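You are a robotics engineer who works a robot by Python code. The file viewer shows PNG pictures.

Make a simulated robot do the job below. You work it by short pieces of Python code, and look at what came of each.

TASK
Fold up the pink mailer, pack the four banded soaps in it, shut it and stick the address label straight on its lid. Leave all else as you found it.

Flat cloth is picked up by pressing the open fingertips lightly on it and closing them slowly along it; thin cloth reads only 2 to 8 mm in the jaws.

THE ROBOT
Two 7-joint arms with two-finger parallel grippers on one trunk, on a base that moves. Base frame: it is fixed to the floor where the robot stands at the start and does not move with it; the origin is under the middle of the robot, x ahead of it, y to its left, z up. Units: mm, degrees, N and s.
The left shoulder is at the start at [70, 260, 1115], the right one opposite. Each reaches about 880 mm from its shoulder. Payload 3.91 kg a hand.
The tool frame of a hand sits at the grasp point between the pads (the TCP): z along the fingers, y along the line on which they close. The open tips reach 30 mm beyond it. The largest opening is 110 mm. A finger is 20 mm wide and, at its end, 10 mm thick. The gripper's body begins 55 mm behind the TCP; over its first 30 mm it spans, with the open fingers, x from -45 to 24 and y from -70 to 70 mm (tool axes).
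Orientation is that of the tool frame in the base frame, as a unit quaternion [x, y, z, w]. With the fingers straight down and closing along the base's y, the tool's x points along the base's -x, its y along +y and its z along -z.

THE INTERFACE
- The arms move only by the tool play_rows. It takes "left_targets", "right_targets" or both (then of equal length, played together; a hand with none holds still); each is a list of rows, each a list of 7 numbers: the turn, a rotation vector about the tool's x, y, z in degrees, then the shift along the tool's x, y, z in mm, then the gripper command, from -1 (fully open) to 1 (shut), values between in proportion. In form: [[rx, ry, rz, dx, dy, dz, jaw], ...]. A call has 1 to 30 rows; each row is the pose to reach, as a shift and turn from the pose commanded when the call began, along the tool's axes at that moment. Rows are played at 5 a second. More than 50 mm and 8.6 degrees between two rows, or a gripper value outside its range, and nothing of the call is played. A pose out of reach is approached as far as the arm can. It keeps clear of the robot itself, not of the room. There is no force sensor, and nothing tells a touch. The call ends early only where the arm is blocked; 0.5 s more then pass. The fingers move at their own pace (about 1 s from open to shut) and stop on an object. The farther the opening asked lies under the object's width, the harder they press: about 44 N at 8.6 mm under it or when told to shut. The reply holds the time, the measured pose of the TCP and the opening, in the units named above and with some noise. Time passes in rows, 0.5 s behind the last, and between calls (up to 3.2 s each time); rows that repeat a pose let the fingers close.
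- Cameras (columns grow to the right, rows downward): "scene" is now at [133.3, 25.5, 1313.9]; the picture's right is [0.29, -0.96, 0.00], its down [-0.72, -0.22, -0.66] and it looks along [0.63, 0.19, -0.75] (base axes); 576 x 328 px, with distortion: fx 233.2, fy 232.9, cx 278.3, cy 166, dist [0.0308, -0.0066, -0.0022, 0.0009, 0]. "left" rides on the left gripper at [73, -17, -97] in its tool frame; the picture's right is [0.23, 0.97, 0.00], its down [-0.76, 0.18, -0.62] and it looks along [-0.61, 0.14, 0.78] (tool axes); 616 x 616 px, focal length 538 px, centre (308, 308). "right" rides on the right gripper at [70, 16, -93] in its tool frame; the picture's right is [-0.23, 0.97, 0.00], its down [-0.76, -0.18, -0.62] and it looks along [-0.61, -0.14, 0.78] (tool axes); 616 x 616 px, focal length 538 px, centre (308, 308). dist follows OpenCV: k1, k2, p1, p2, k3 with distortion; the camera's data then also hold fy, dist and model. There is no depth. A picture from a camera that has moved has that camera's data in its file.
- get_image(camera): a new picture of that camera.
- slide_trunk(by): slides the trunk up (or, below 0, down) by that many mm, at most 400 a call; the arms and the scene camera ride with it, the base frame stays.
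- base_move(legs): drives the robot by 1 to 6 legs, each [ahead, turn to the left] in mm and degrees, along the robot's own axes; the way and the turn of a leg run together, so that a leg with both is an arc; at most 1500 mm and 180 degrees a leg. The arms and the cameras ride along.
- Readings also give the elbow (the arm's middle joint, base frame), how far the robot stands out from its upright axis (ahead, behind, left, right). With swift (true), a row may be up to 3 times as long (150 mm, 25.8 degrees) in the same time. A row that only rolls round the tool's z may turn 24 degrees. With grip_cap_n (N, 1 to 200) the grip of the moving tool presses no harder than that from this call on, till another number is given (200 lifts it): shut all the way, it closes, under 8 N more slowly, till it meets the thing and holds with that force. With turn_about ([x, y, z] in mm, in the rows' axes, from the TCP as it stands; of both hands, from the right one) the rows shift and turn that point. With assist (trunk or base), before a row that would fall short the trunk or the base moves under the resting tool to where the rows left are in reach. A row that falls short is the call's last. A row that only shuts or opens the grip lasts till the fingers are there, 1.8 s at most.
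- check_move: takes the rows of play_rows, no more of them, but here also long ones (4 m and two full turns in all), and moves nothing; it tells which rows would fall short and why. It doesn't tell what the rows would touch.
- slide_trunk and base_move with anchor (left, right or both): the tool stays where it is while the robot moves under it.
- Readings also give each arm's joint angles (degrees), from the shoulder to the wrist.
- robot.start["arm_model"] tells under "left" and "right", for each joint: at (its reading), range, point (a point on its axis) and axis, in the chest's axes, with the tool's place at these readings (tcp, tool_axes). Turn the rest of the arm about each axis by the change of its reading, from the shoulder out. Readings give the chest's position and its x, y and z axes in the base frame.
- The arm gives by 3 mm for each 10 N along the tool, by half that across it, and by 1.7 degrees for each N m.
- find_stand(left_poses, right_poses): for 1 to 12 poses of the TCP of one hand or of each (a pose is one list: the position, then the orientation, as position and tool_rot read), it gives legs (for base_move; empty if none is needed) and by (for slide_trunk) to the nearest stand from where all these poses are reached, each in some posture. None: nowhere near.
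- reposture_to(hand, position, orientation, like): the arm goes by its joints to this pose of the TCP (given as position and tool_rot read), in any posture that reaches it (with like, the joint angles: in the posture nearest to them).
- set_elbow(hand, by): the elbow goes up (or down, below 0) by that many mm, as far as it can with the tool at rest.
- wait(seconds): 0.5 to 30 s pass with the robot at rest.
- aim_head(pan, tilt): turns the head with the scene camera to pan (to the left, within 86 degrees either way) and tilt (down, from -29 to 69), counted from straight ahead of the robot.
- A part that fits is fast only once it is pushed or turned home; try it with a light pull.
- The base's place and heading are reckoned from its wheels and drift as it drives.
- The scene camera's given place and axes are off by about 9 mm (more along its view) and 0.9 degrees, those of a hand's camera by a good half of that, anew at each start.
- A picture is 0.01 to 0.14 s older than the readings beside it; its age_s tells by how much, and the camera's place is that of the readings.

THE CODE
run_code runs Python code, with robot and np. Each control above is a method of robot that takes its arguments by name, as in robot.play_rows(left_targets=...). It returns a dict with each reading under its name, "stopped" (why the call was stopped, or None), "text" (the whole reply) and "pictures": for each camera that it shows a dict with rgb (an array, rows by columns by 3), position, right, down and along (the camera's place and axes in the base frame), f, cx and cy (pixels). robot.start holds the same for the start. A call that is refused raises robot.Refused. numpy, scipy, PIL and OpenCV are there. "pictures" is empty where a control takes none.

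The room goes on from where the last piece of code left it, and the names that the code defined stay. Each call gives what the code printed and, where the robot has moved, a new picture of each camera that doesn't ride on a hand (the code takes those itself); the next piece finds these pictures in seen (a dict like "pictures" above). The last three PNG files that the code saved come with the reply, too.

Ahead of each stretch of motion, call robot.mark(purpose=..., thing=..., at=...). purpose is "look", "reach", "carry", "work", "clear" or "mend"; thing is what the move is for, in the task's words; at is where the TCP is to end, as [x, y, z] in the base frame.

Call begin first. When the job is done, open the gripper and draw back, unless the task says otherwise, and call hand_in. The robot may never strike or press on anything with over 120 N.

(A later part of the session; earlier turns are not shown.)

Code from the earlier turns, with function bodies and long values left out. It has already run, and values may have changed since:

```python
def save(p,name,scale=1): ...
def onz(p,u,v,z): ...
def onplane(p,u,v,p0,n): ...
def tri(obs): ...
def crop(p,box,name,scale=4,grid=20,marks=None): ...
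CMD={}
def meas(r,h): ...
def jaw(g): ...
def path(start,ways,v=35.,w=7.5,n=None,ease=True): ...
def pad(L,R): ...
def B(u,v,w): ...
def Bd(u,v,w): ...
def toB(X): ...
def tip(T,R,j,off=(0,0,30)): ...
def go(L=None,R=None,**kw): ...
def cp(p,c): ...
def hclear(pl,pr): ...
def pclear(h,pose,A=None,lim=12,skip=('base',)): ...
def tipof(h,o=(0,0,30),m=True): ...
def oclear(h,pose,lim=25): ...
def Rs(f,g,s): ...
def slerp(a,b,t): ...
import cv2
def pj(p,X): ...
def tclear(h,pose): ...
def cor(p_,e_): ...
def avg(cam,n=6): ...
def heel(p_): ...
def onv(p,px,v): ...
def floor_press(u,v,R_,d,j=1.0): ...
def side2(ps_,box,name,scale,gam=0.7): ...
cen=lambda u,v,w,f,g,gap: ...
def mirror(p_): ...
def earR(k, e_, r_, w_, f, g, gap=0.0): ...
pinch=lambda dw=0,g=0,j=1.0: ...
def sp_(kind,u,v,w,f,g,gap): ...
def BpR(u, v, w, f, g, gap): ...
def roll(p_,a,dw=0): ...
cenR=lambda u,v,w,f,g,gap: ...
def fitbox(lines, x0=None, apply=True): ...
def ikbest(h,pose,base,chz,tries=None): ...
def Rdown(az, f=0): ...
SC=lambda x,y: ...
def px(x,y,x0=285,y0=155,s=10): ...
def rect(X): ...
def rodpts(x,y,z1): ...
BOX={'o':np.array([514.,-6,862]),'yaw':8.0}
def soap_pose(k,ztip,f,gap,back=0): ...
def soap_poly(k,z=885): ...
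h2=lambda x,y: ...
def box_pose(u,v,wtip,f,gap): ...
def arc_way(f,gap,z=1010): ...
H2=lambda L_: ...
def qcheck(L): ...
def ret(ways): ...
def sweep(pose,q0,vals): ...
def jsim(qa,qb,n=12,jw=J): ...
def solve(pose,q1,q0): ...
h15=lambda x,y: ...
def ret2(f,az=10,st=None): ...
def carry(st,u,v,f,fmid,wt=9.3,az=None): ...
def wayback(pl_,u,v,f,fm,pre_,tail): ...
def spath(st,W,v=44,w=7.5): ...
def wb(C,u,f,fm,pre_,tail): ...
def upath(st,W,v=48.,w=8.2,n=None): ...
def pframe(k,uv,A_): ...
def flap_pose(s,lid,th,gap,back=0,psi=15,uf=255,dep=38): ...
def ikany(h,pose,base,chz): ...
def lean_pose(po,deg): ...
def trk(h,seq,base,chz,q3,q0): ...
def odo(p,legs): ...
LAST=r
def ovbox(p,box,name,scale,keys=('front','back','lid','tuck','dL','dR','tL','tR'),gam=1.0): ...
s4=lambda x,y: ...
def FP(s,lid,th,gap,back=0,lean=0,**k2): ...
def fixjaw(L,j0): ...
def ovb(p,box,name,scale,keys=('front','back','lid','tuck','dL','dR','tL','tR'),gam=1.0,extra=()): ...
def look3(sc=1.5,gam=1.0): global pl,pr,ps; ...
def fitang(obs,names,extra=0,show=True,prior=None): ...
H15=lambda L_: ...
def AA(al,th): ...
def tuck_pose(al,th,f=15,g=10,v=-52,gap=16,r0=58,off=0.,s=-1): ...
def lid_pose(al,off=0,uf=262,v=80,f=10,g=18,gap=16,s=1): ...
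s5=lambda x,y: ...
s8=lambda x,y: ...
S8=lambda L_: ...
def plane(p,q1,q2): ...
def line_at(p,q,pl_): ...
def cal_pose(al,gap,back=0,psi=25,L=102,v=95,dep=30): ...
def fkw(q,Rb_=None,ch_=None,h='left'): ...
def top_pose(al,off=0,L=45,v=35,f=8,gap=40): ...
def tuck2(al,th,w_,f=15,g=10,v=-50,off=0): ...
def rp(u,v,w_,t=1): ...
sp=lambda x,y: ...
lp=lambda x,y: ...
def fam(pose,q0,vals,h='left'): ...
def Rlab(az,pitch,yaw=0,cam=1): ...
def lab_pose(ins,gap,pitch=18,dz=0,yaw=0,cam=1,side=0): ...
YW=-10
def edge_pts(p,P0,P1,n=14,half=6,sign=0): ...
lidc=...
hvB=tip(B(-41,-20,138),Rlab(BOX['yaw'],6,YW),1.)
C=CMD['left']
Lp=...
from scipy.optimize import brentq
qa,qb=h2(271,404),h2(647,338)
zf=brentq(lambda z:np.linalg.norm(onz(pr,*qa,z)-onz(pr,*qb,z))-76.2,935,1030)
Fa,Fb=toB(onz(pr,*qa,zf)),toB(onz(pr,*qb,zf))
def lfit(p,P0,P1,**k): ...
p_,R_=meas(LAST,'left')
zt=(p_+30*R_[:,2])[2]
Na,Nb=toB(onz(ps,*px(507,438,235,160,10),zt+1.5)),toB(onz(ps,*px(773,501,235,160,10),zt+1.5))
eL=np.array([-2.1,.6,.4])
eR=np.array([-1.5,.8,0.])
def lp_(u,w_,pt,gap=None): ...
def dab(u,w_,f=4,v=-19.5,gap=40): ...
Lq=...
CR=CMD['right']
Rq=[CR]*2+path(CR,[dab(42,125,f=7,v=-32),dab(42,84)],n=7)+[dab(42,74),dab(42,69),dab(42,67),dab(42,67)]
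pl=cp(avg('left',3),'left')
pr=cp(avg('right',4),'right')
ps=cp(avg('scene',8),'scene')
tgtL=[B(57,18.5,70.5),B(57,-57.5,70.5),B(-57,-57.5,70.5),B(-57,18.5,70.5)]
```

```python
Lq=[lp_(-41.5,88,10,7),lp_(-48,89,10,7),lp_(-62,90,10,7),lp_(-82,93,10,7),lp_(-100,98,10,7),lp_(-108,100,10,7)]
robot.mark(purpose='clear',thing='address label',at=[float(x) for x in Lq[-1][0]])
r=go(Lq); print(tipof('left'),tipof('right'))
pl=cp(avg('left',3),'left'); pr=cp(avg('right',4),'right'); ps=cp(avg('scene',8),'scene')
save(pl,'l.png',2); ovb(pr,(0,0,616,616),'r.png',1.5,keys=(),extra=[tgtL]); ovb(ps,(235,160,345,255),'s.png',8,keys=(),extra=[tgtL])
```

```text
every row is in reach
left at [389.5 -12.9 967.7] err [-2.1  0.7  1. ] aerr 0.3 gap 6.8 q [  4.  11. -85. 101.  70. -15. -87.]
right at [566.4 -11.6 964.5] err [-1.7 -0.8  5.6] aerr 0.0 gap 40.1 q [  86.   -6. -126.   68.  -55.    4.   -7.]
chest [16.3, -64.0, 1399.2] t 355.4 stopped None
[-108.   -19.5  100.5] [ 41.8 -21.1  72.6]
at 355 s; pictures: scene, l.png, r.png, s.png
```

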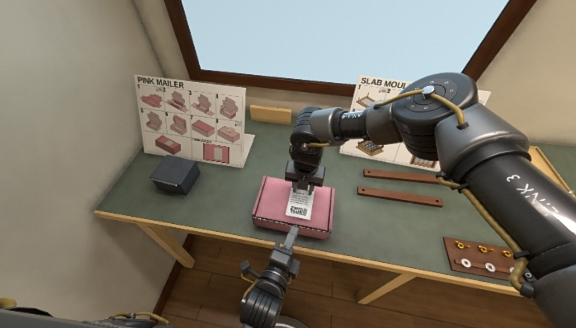

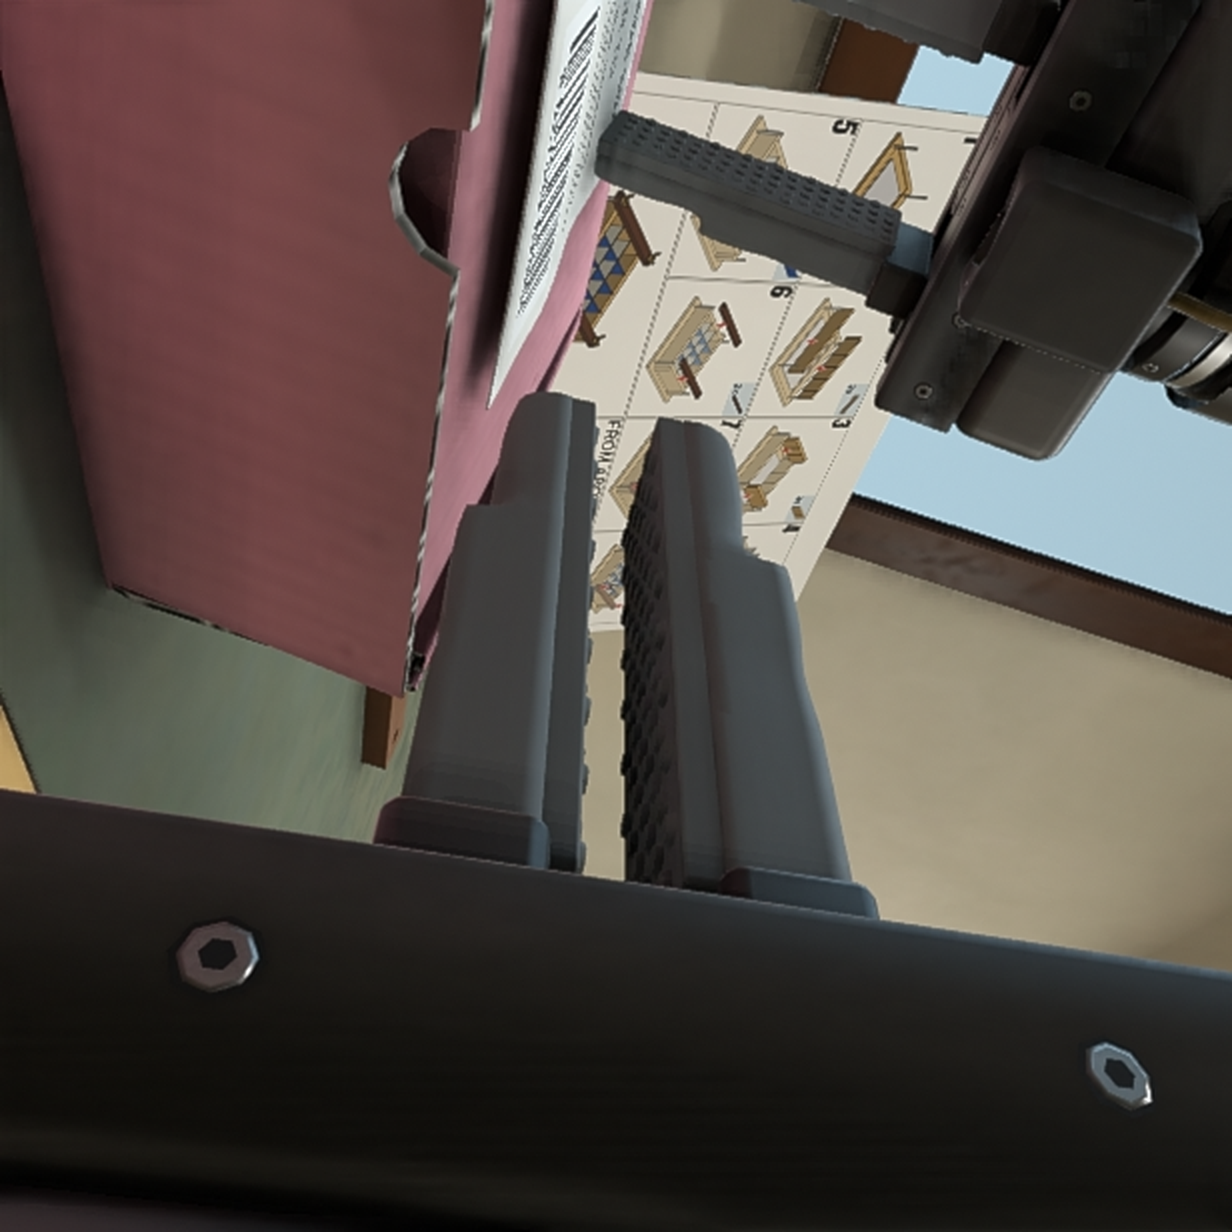

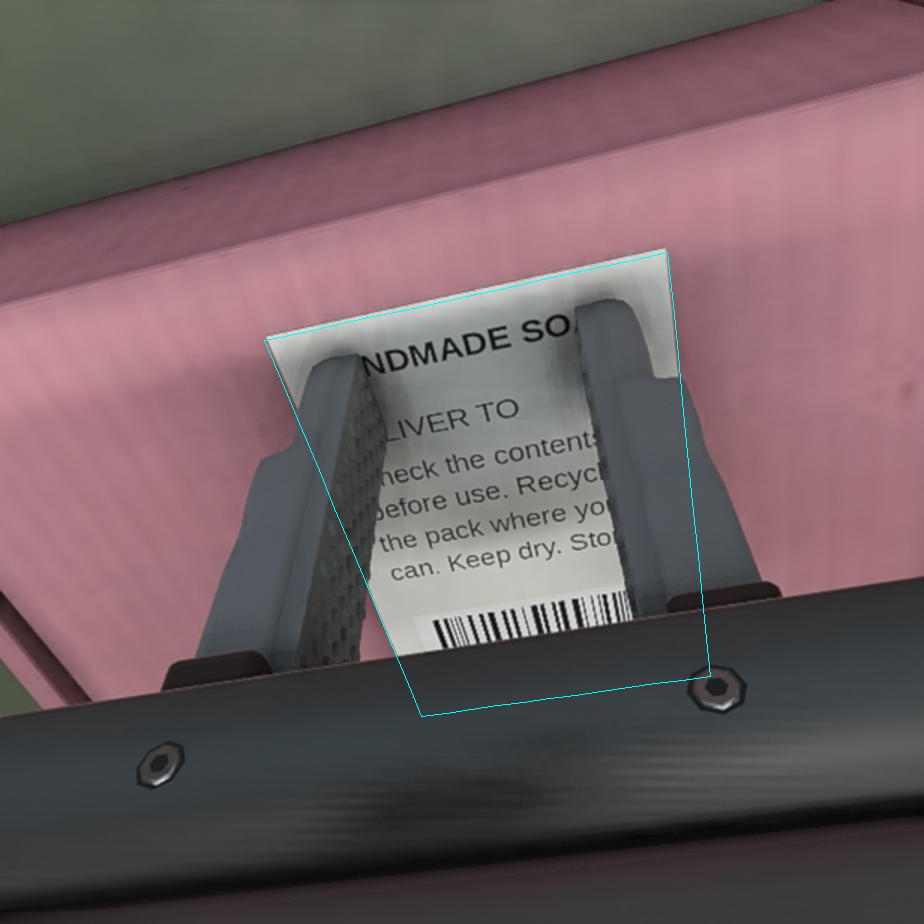

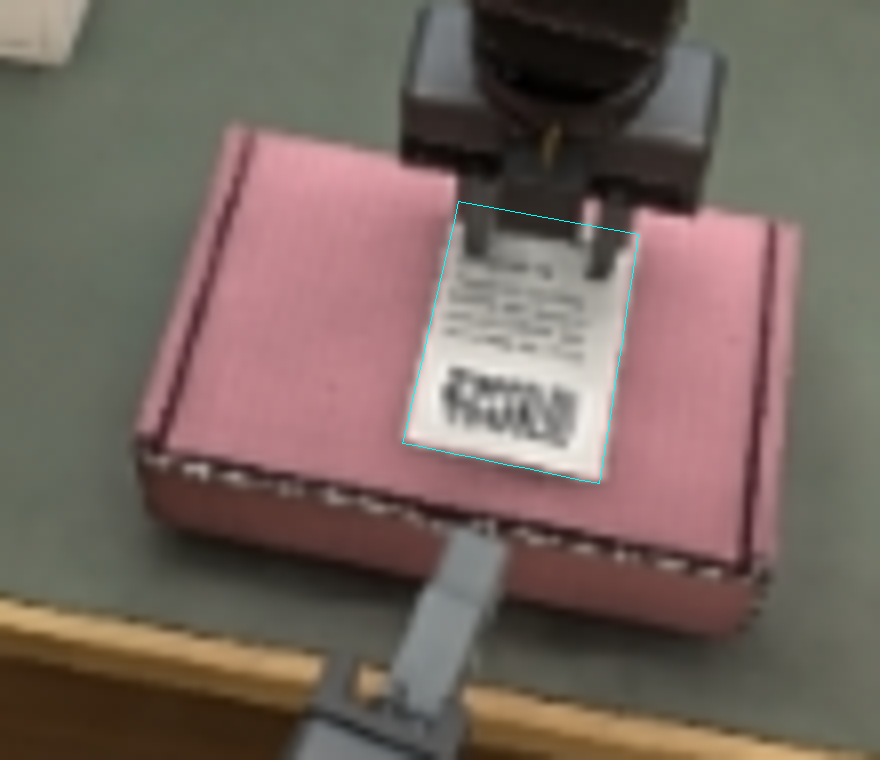

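```python
eR=np.array([-1.6,-.6,0.])
Rq=[]; u0=42
for u,ws in((17,71),(-6,70.3),(-27,69.6),(-46,69)):
    Rq+=[dab(u0-2,ws+6.5),dab(u+3,ws+7.5),dab(u,ws+1),dab(u,ws-3.5),dab(u,ws-3.5)]; u0=u
print([hclear(CMD['left'],p)[0] for p in Rq[-3:]])
robot.mark(purpose='work',thing='address label',at=[float(x) for x in Rq[-1][0]])
r=go(None,Rq); print(tipof('right'))
pl=cp(avg('left',3),'left'); pr=cp(avg('right',4),'right'); ps=cp(avg('scene',8),'scene')
save(pl,'l.png',2); ovb(pr,(0,0,616,616),'r.png',1.5,keys=(),extra=[tgtL])
```

```text
[39.6, 35.2, 35.2]
every row is in reach
left at [389.2 -13.3 967.7] err [-2.4  0.3  1. ] aerr 0.2 gap 6.8 q [  4.  11. -85. 101.  70. -15. -87.]
right at [478.1 -12.6 961.2] err [-2.1  0.8  3.8] aerr 0.0 gap 40.1 q [  86.   -5. -123.   88.  -58.   -7.    8.]
chest [16.3, -64.1, 1399.2] t 359.6 stopped None
[-46.5 -18.1  69.3]
at 360 s; pictures: scene, l.png, r.png
```

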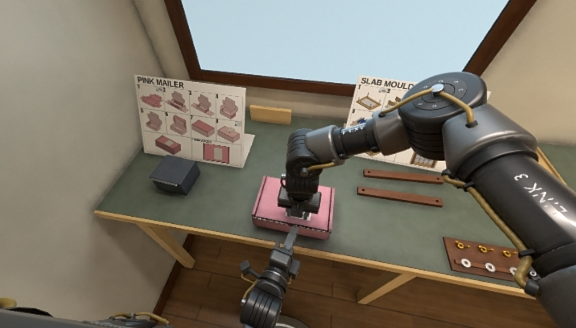

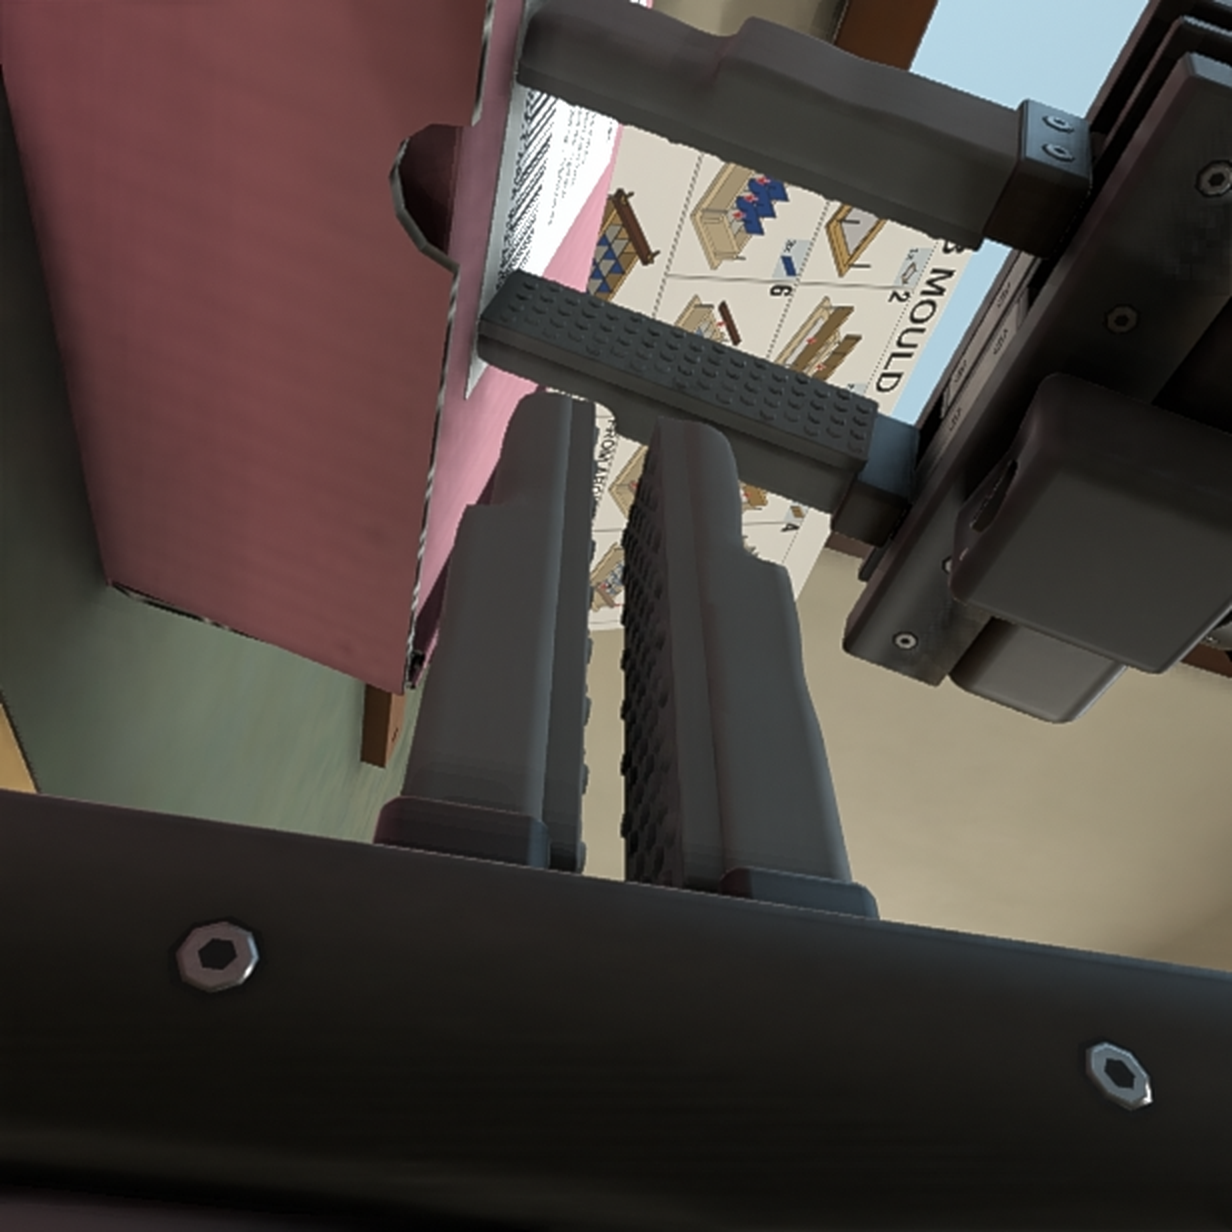

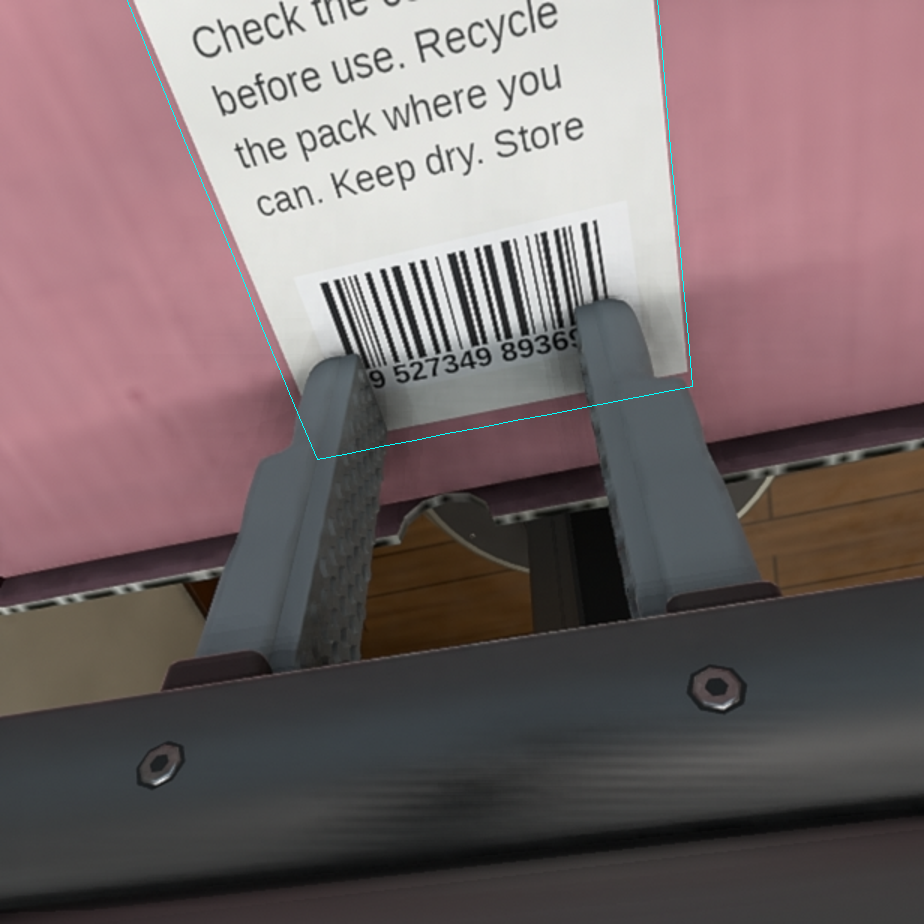

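```python
CR=CMD['right']; endR=tip(B(10,-150,215),Rs(10,10,-1),jaw(70))
Rq=[(CR[0]+[0,0,6],CR[1],CR[2])]; Rq+=fixjaw(upath(Rq[-1],[(CR[0]+[3,-5,50],CR[1],CR[2]),endR],v=40),CR[2])
print([hclear(CMD['left'],p)[0] for p in Rq])
robot.mark(purpose='clear',thing='mailer',at=[float(x) for x in endR[0]])
r=go(None,Rq)
pl=cp(avg('left',4),'left'); pr=cp(avg('right',4),'right'); ps=cp(avg('scene',10),'scene')
crop(pl,(150,0,400,360),'l.png',3.5,20); save(pr,'r.png',2); crop(ps,(235,160,345,255),'s.png',9,0)
```

```text
[41.1, 46.9, 50.4, 65.0, 89.0, 113.2, 137.4, 160.5, 167.8]
every row is in reach
left at [390.7 -13.3 968.2] err [-0.9  0.3  1.5] aerr 0.2 gap 6.8 q [  4.  11. -85. 101.  70. -15. -87.]
right at [ 536.  -147.  1107.8] err [-1.7  0.2  1.7] aerr 0.2 gap 70.3 q [ 104.   26. -119.  114.  -55.   -8.   -0.]
chest [17.8, -63.3, 1399.3] t 361.8 stopped None
at 362 s; pictures: scene, l.png, r.png, s.png
```

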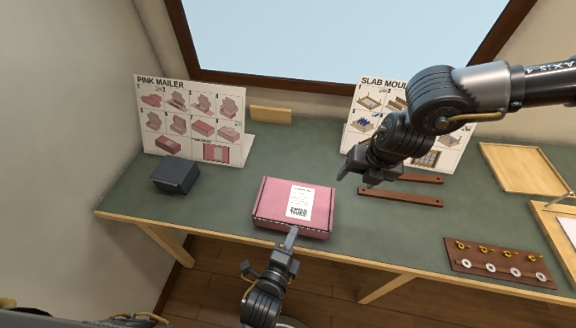

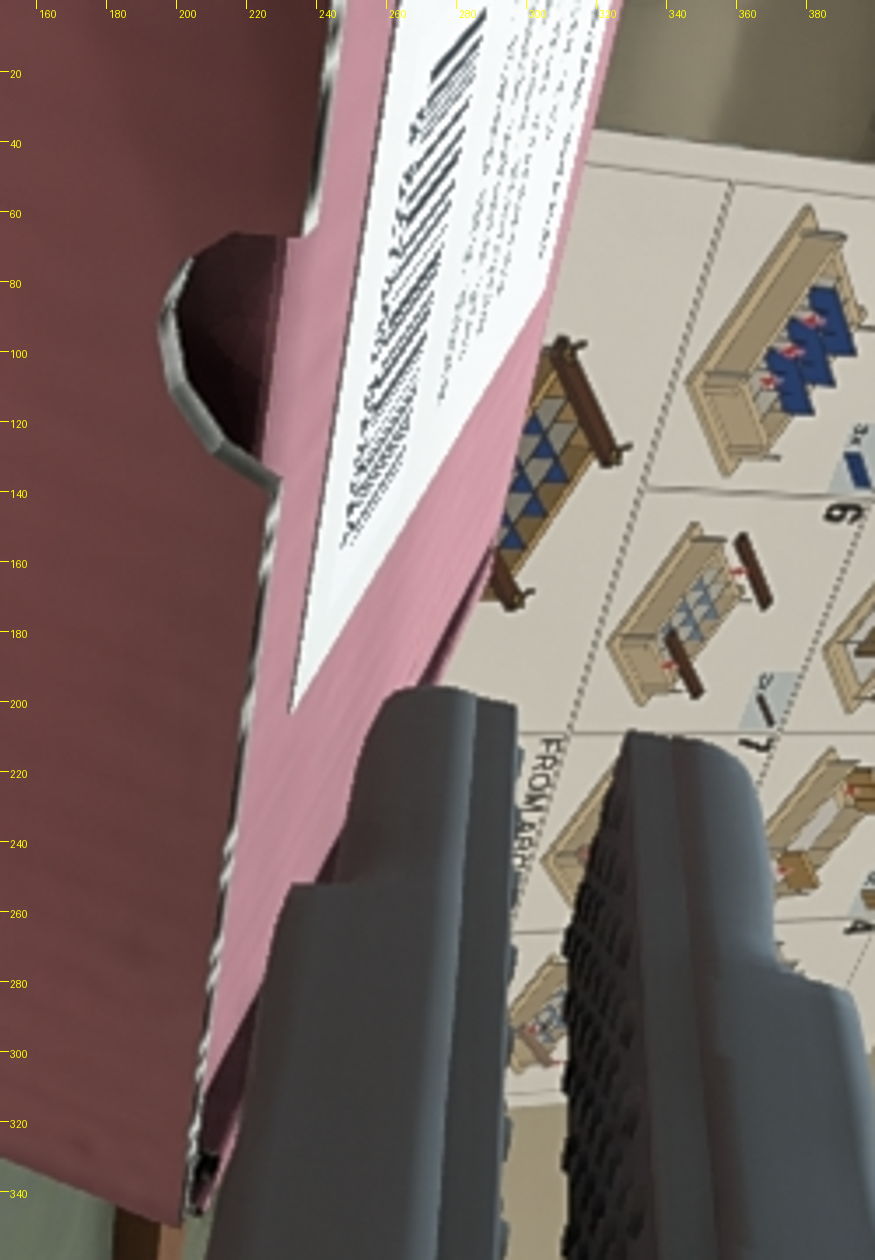

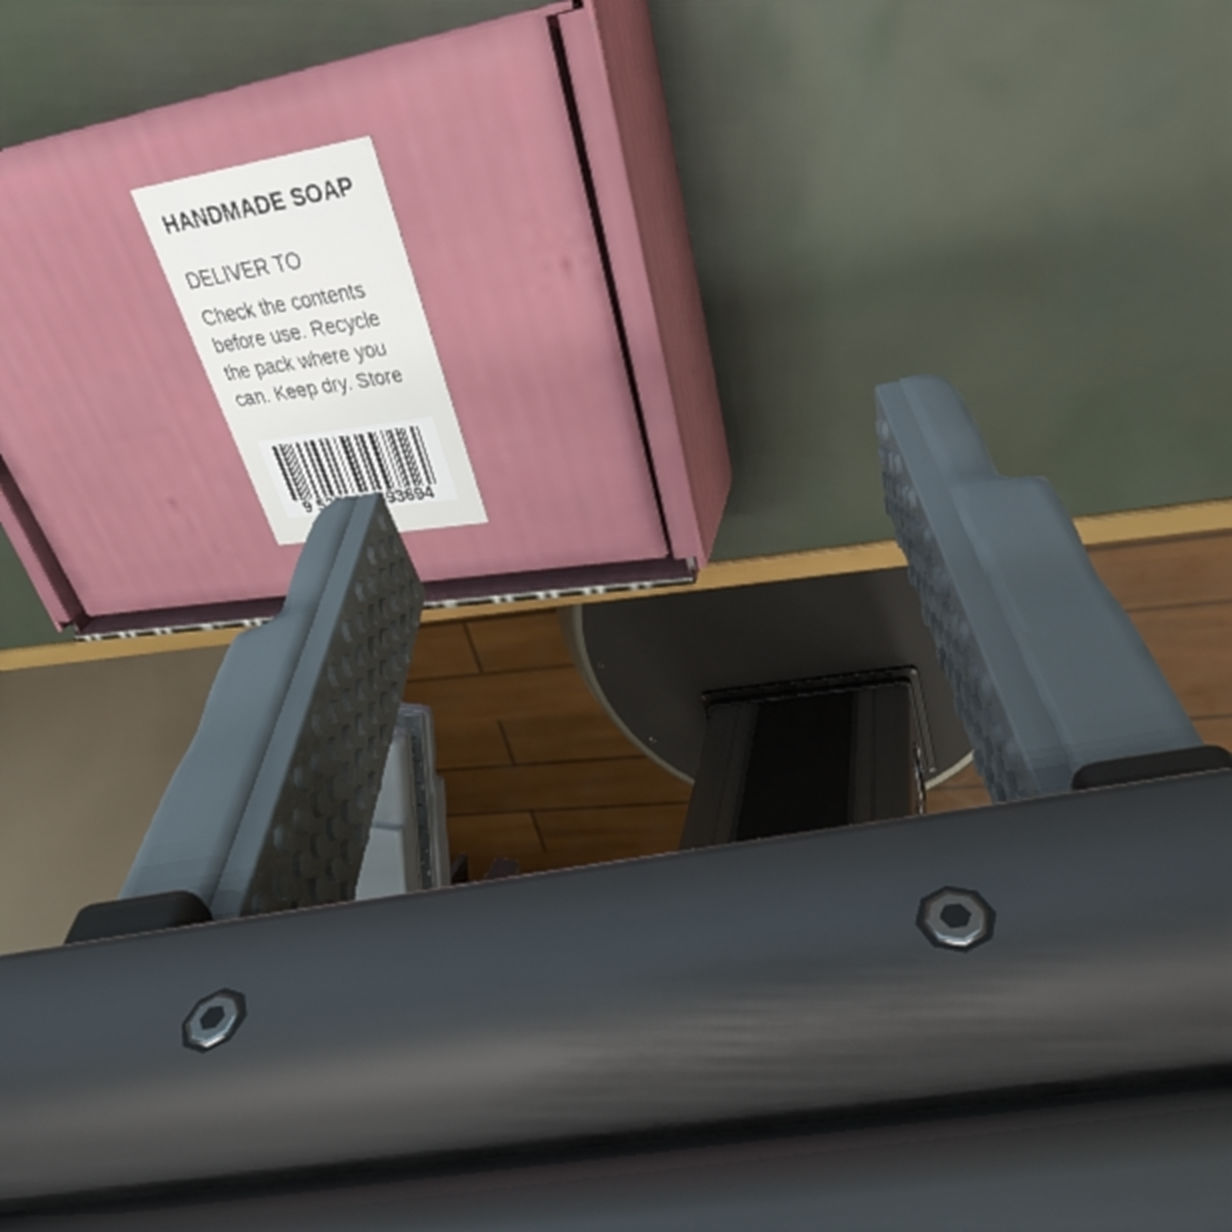

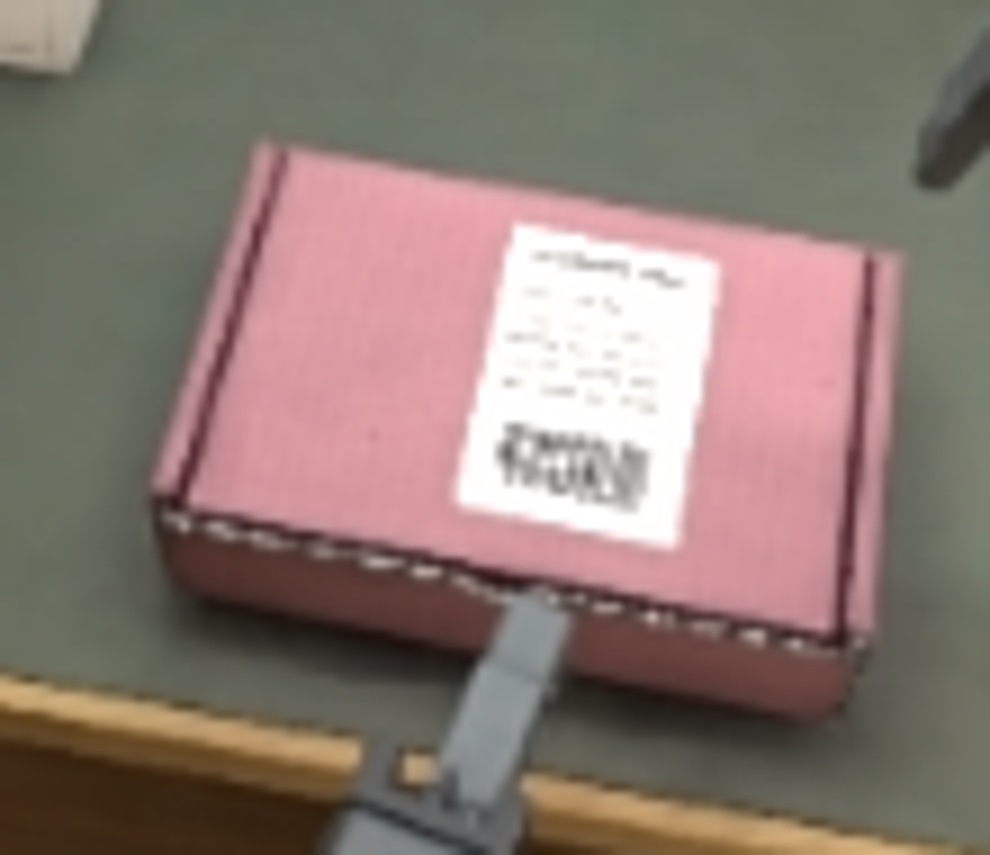

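```python
f_=lambda q,z:toB(onz(pr,*h2(*q),862+z))
Lc4=[f_((131,190),71.5),f_((370,136),71.5),f_((487,521),68.5),f_((278,546),68.5)]
rl=[f_((547,14),72),f_((668,557),68)]; fl=[f_((84,615),68),f_((668,557),68)]
an=lambda a,b:np.degrees(np.arctan2(b[1]-a[1],b[0]-a[0]))
print(np.round(Lc4,1),'centre',np.mean(Lc4,0).round(1),'lid corners',np.round(rl+fl[:1],1))
print('long edges',an(Lc4[2],Lc4[1]),an(Lc4[3],Lc4[0]),'lid side',an(rl[1],rl[0]),'near edge',an(Lc4[2],Lc4[3]),'lid front',an(fl[1],fl[0]))
print('front wall top',f_((690,577),69.2),f_((80,636),69.2))
CL=CMD['left']; endL=tip(B(-115,190,200),Rlab(BOX['yaw'],25,YW),-1.)
Lq=fixjaw(upath(CL,[tip(B(-120,30,150),slerp(CL[1],endL[1],.3),jaw(30)),endL],v=42),CL[2])
print([(i,pclear('left',p,lim=20),oclear('left',p,40),min(tclear('left',p).values())) for i,p in enumerate(Lq)])
robot.mark(purpose='clear',thing='mailer',at=[float(x) for x in endL[0]])
r=go(Lq)
ps=cp(avg('scene',10),'scene'); save(ps,'s.png',2.5)
```

```text
[[ 57.4  16.3  71.5]
 [ 57.5 -58.8  71.5]
 [-54.8 -59.2  68.5]
 [-55.8  16.1  68.5]] centre [  1.1 -21.4  70. ] lid corners [[  74.8 -112.3   72. ]
 [ -73.1 -113.7   68. ]
 [ -75.   105.3   68. ]]
long edges 0.21495437976371196 0.09530994223218626 lid side 0.5561418641624382 near edge 90.75673457567969 lid front 90.49371920199057
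front wall top [ -80.  -119.6   69.2] [-82.8 110.4  69.2]
[(0, {}, {}, 95), (1, {}, {}, 115), (2, {}, {}, 130), (3, {}, {}, 138), (4, {}, {}, 144), (5, {}, {}, 146), (6, {}, {}, 145), (7, {}, {}, 143)]
every row is in reach
left at [ 373.1  197.1 1076.1] err [-2.2  0.9  1.6] aerr 0.1 gap 109.9 q [  1.  44. -67. 144.  60. -45. -88.]
right at [ 536.2 -146.9 1107. ] err [-1.5  0.3  0.9] aerr 0.2 gap 70.3 q [ 103.   26. -119.  114.  -54.   -8.   -0.]
chest [16.4, -62.7, 1398.7] t 363.9 stopped None
at 364 s; pictures: scene, s.png
```

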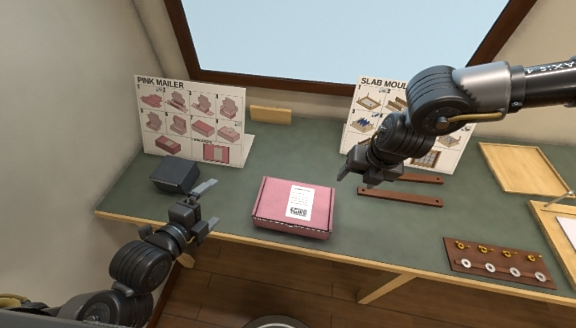

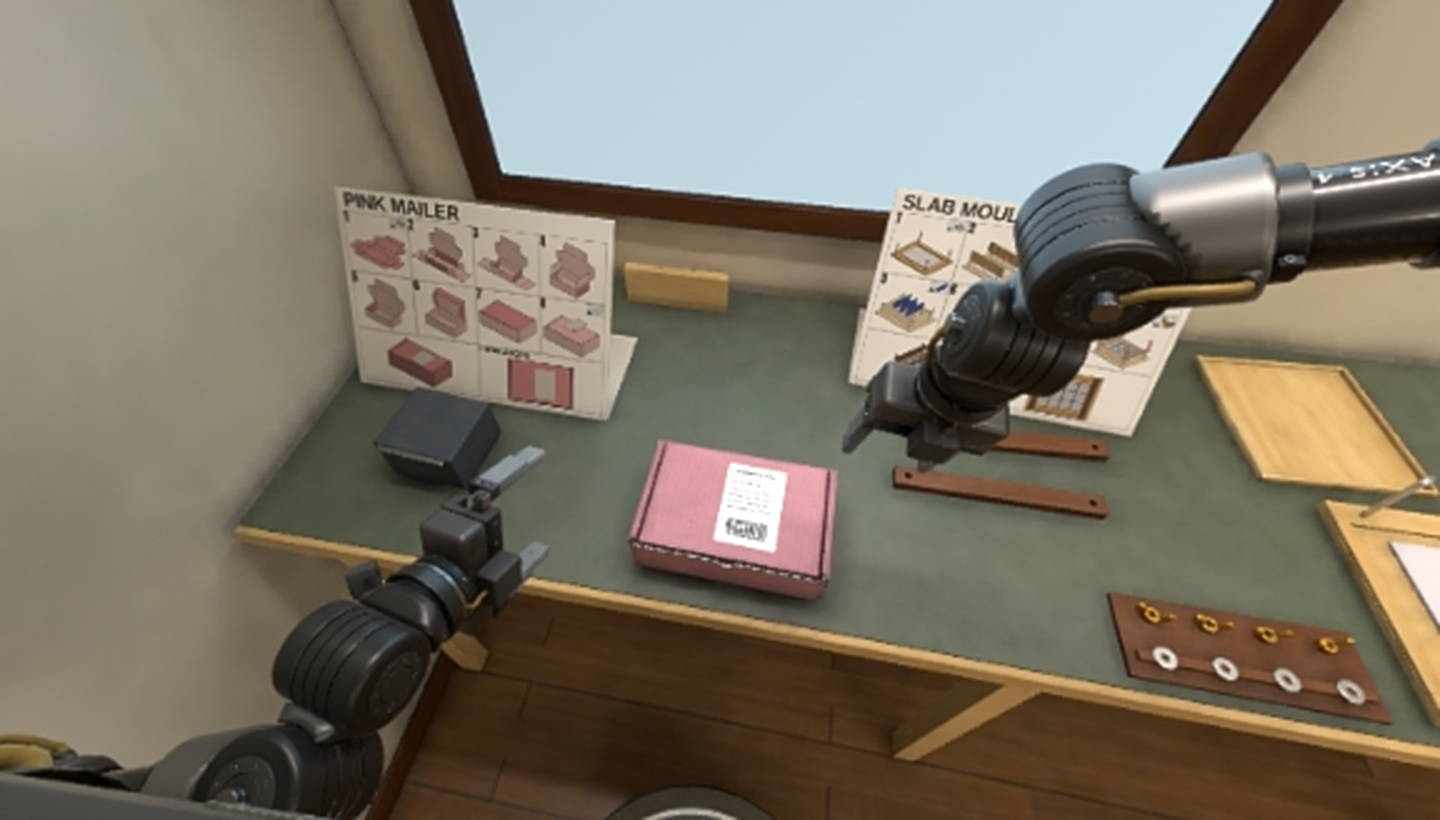

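Request:
hand_in()

```text
Handed in.
```

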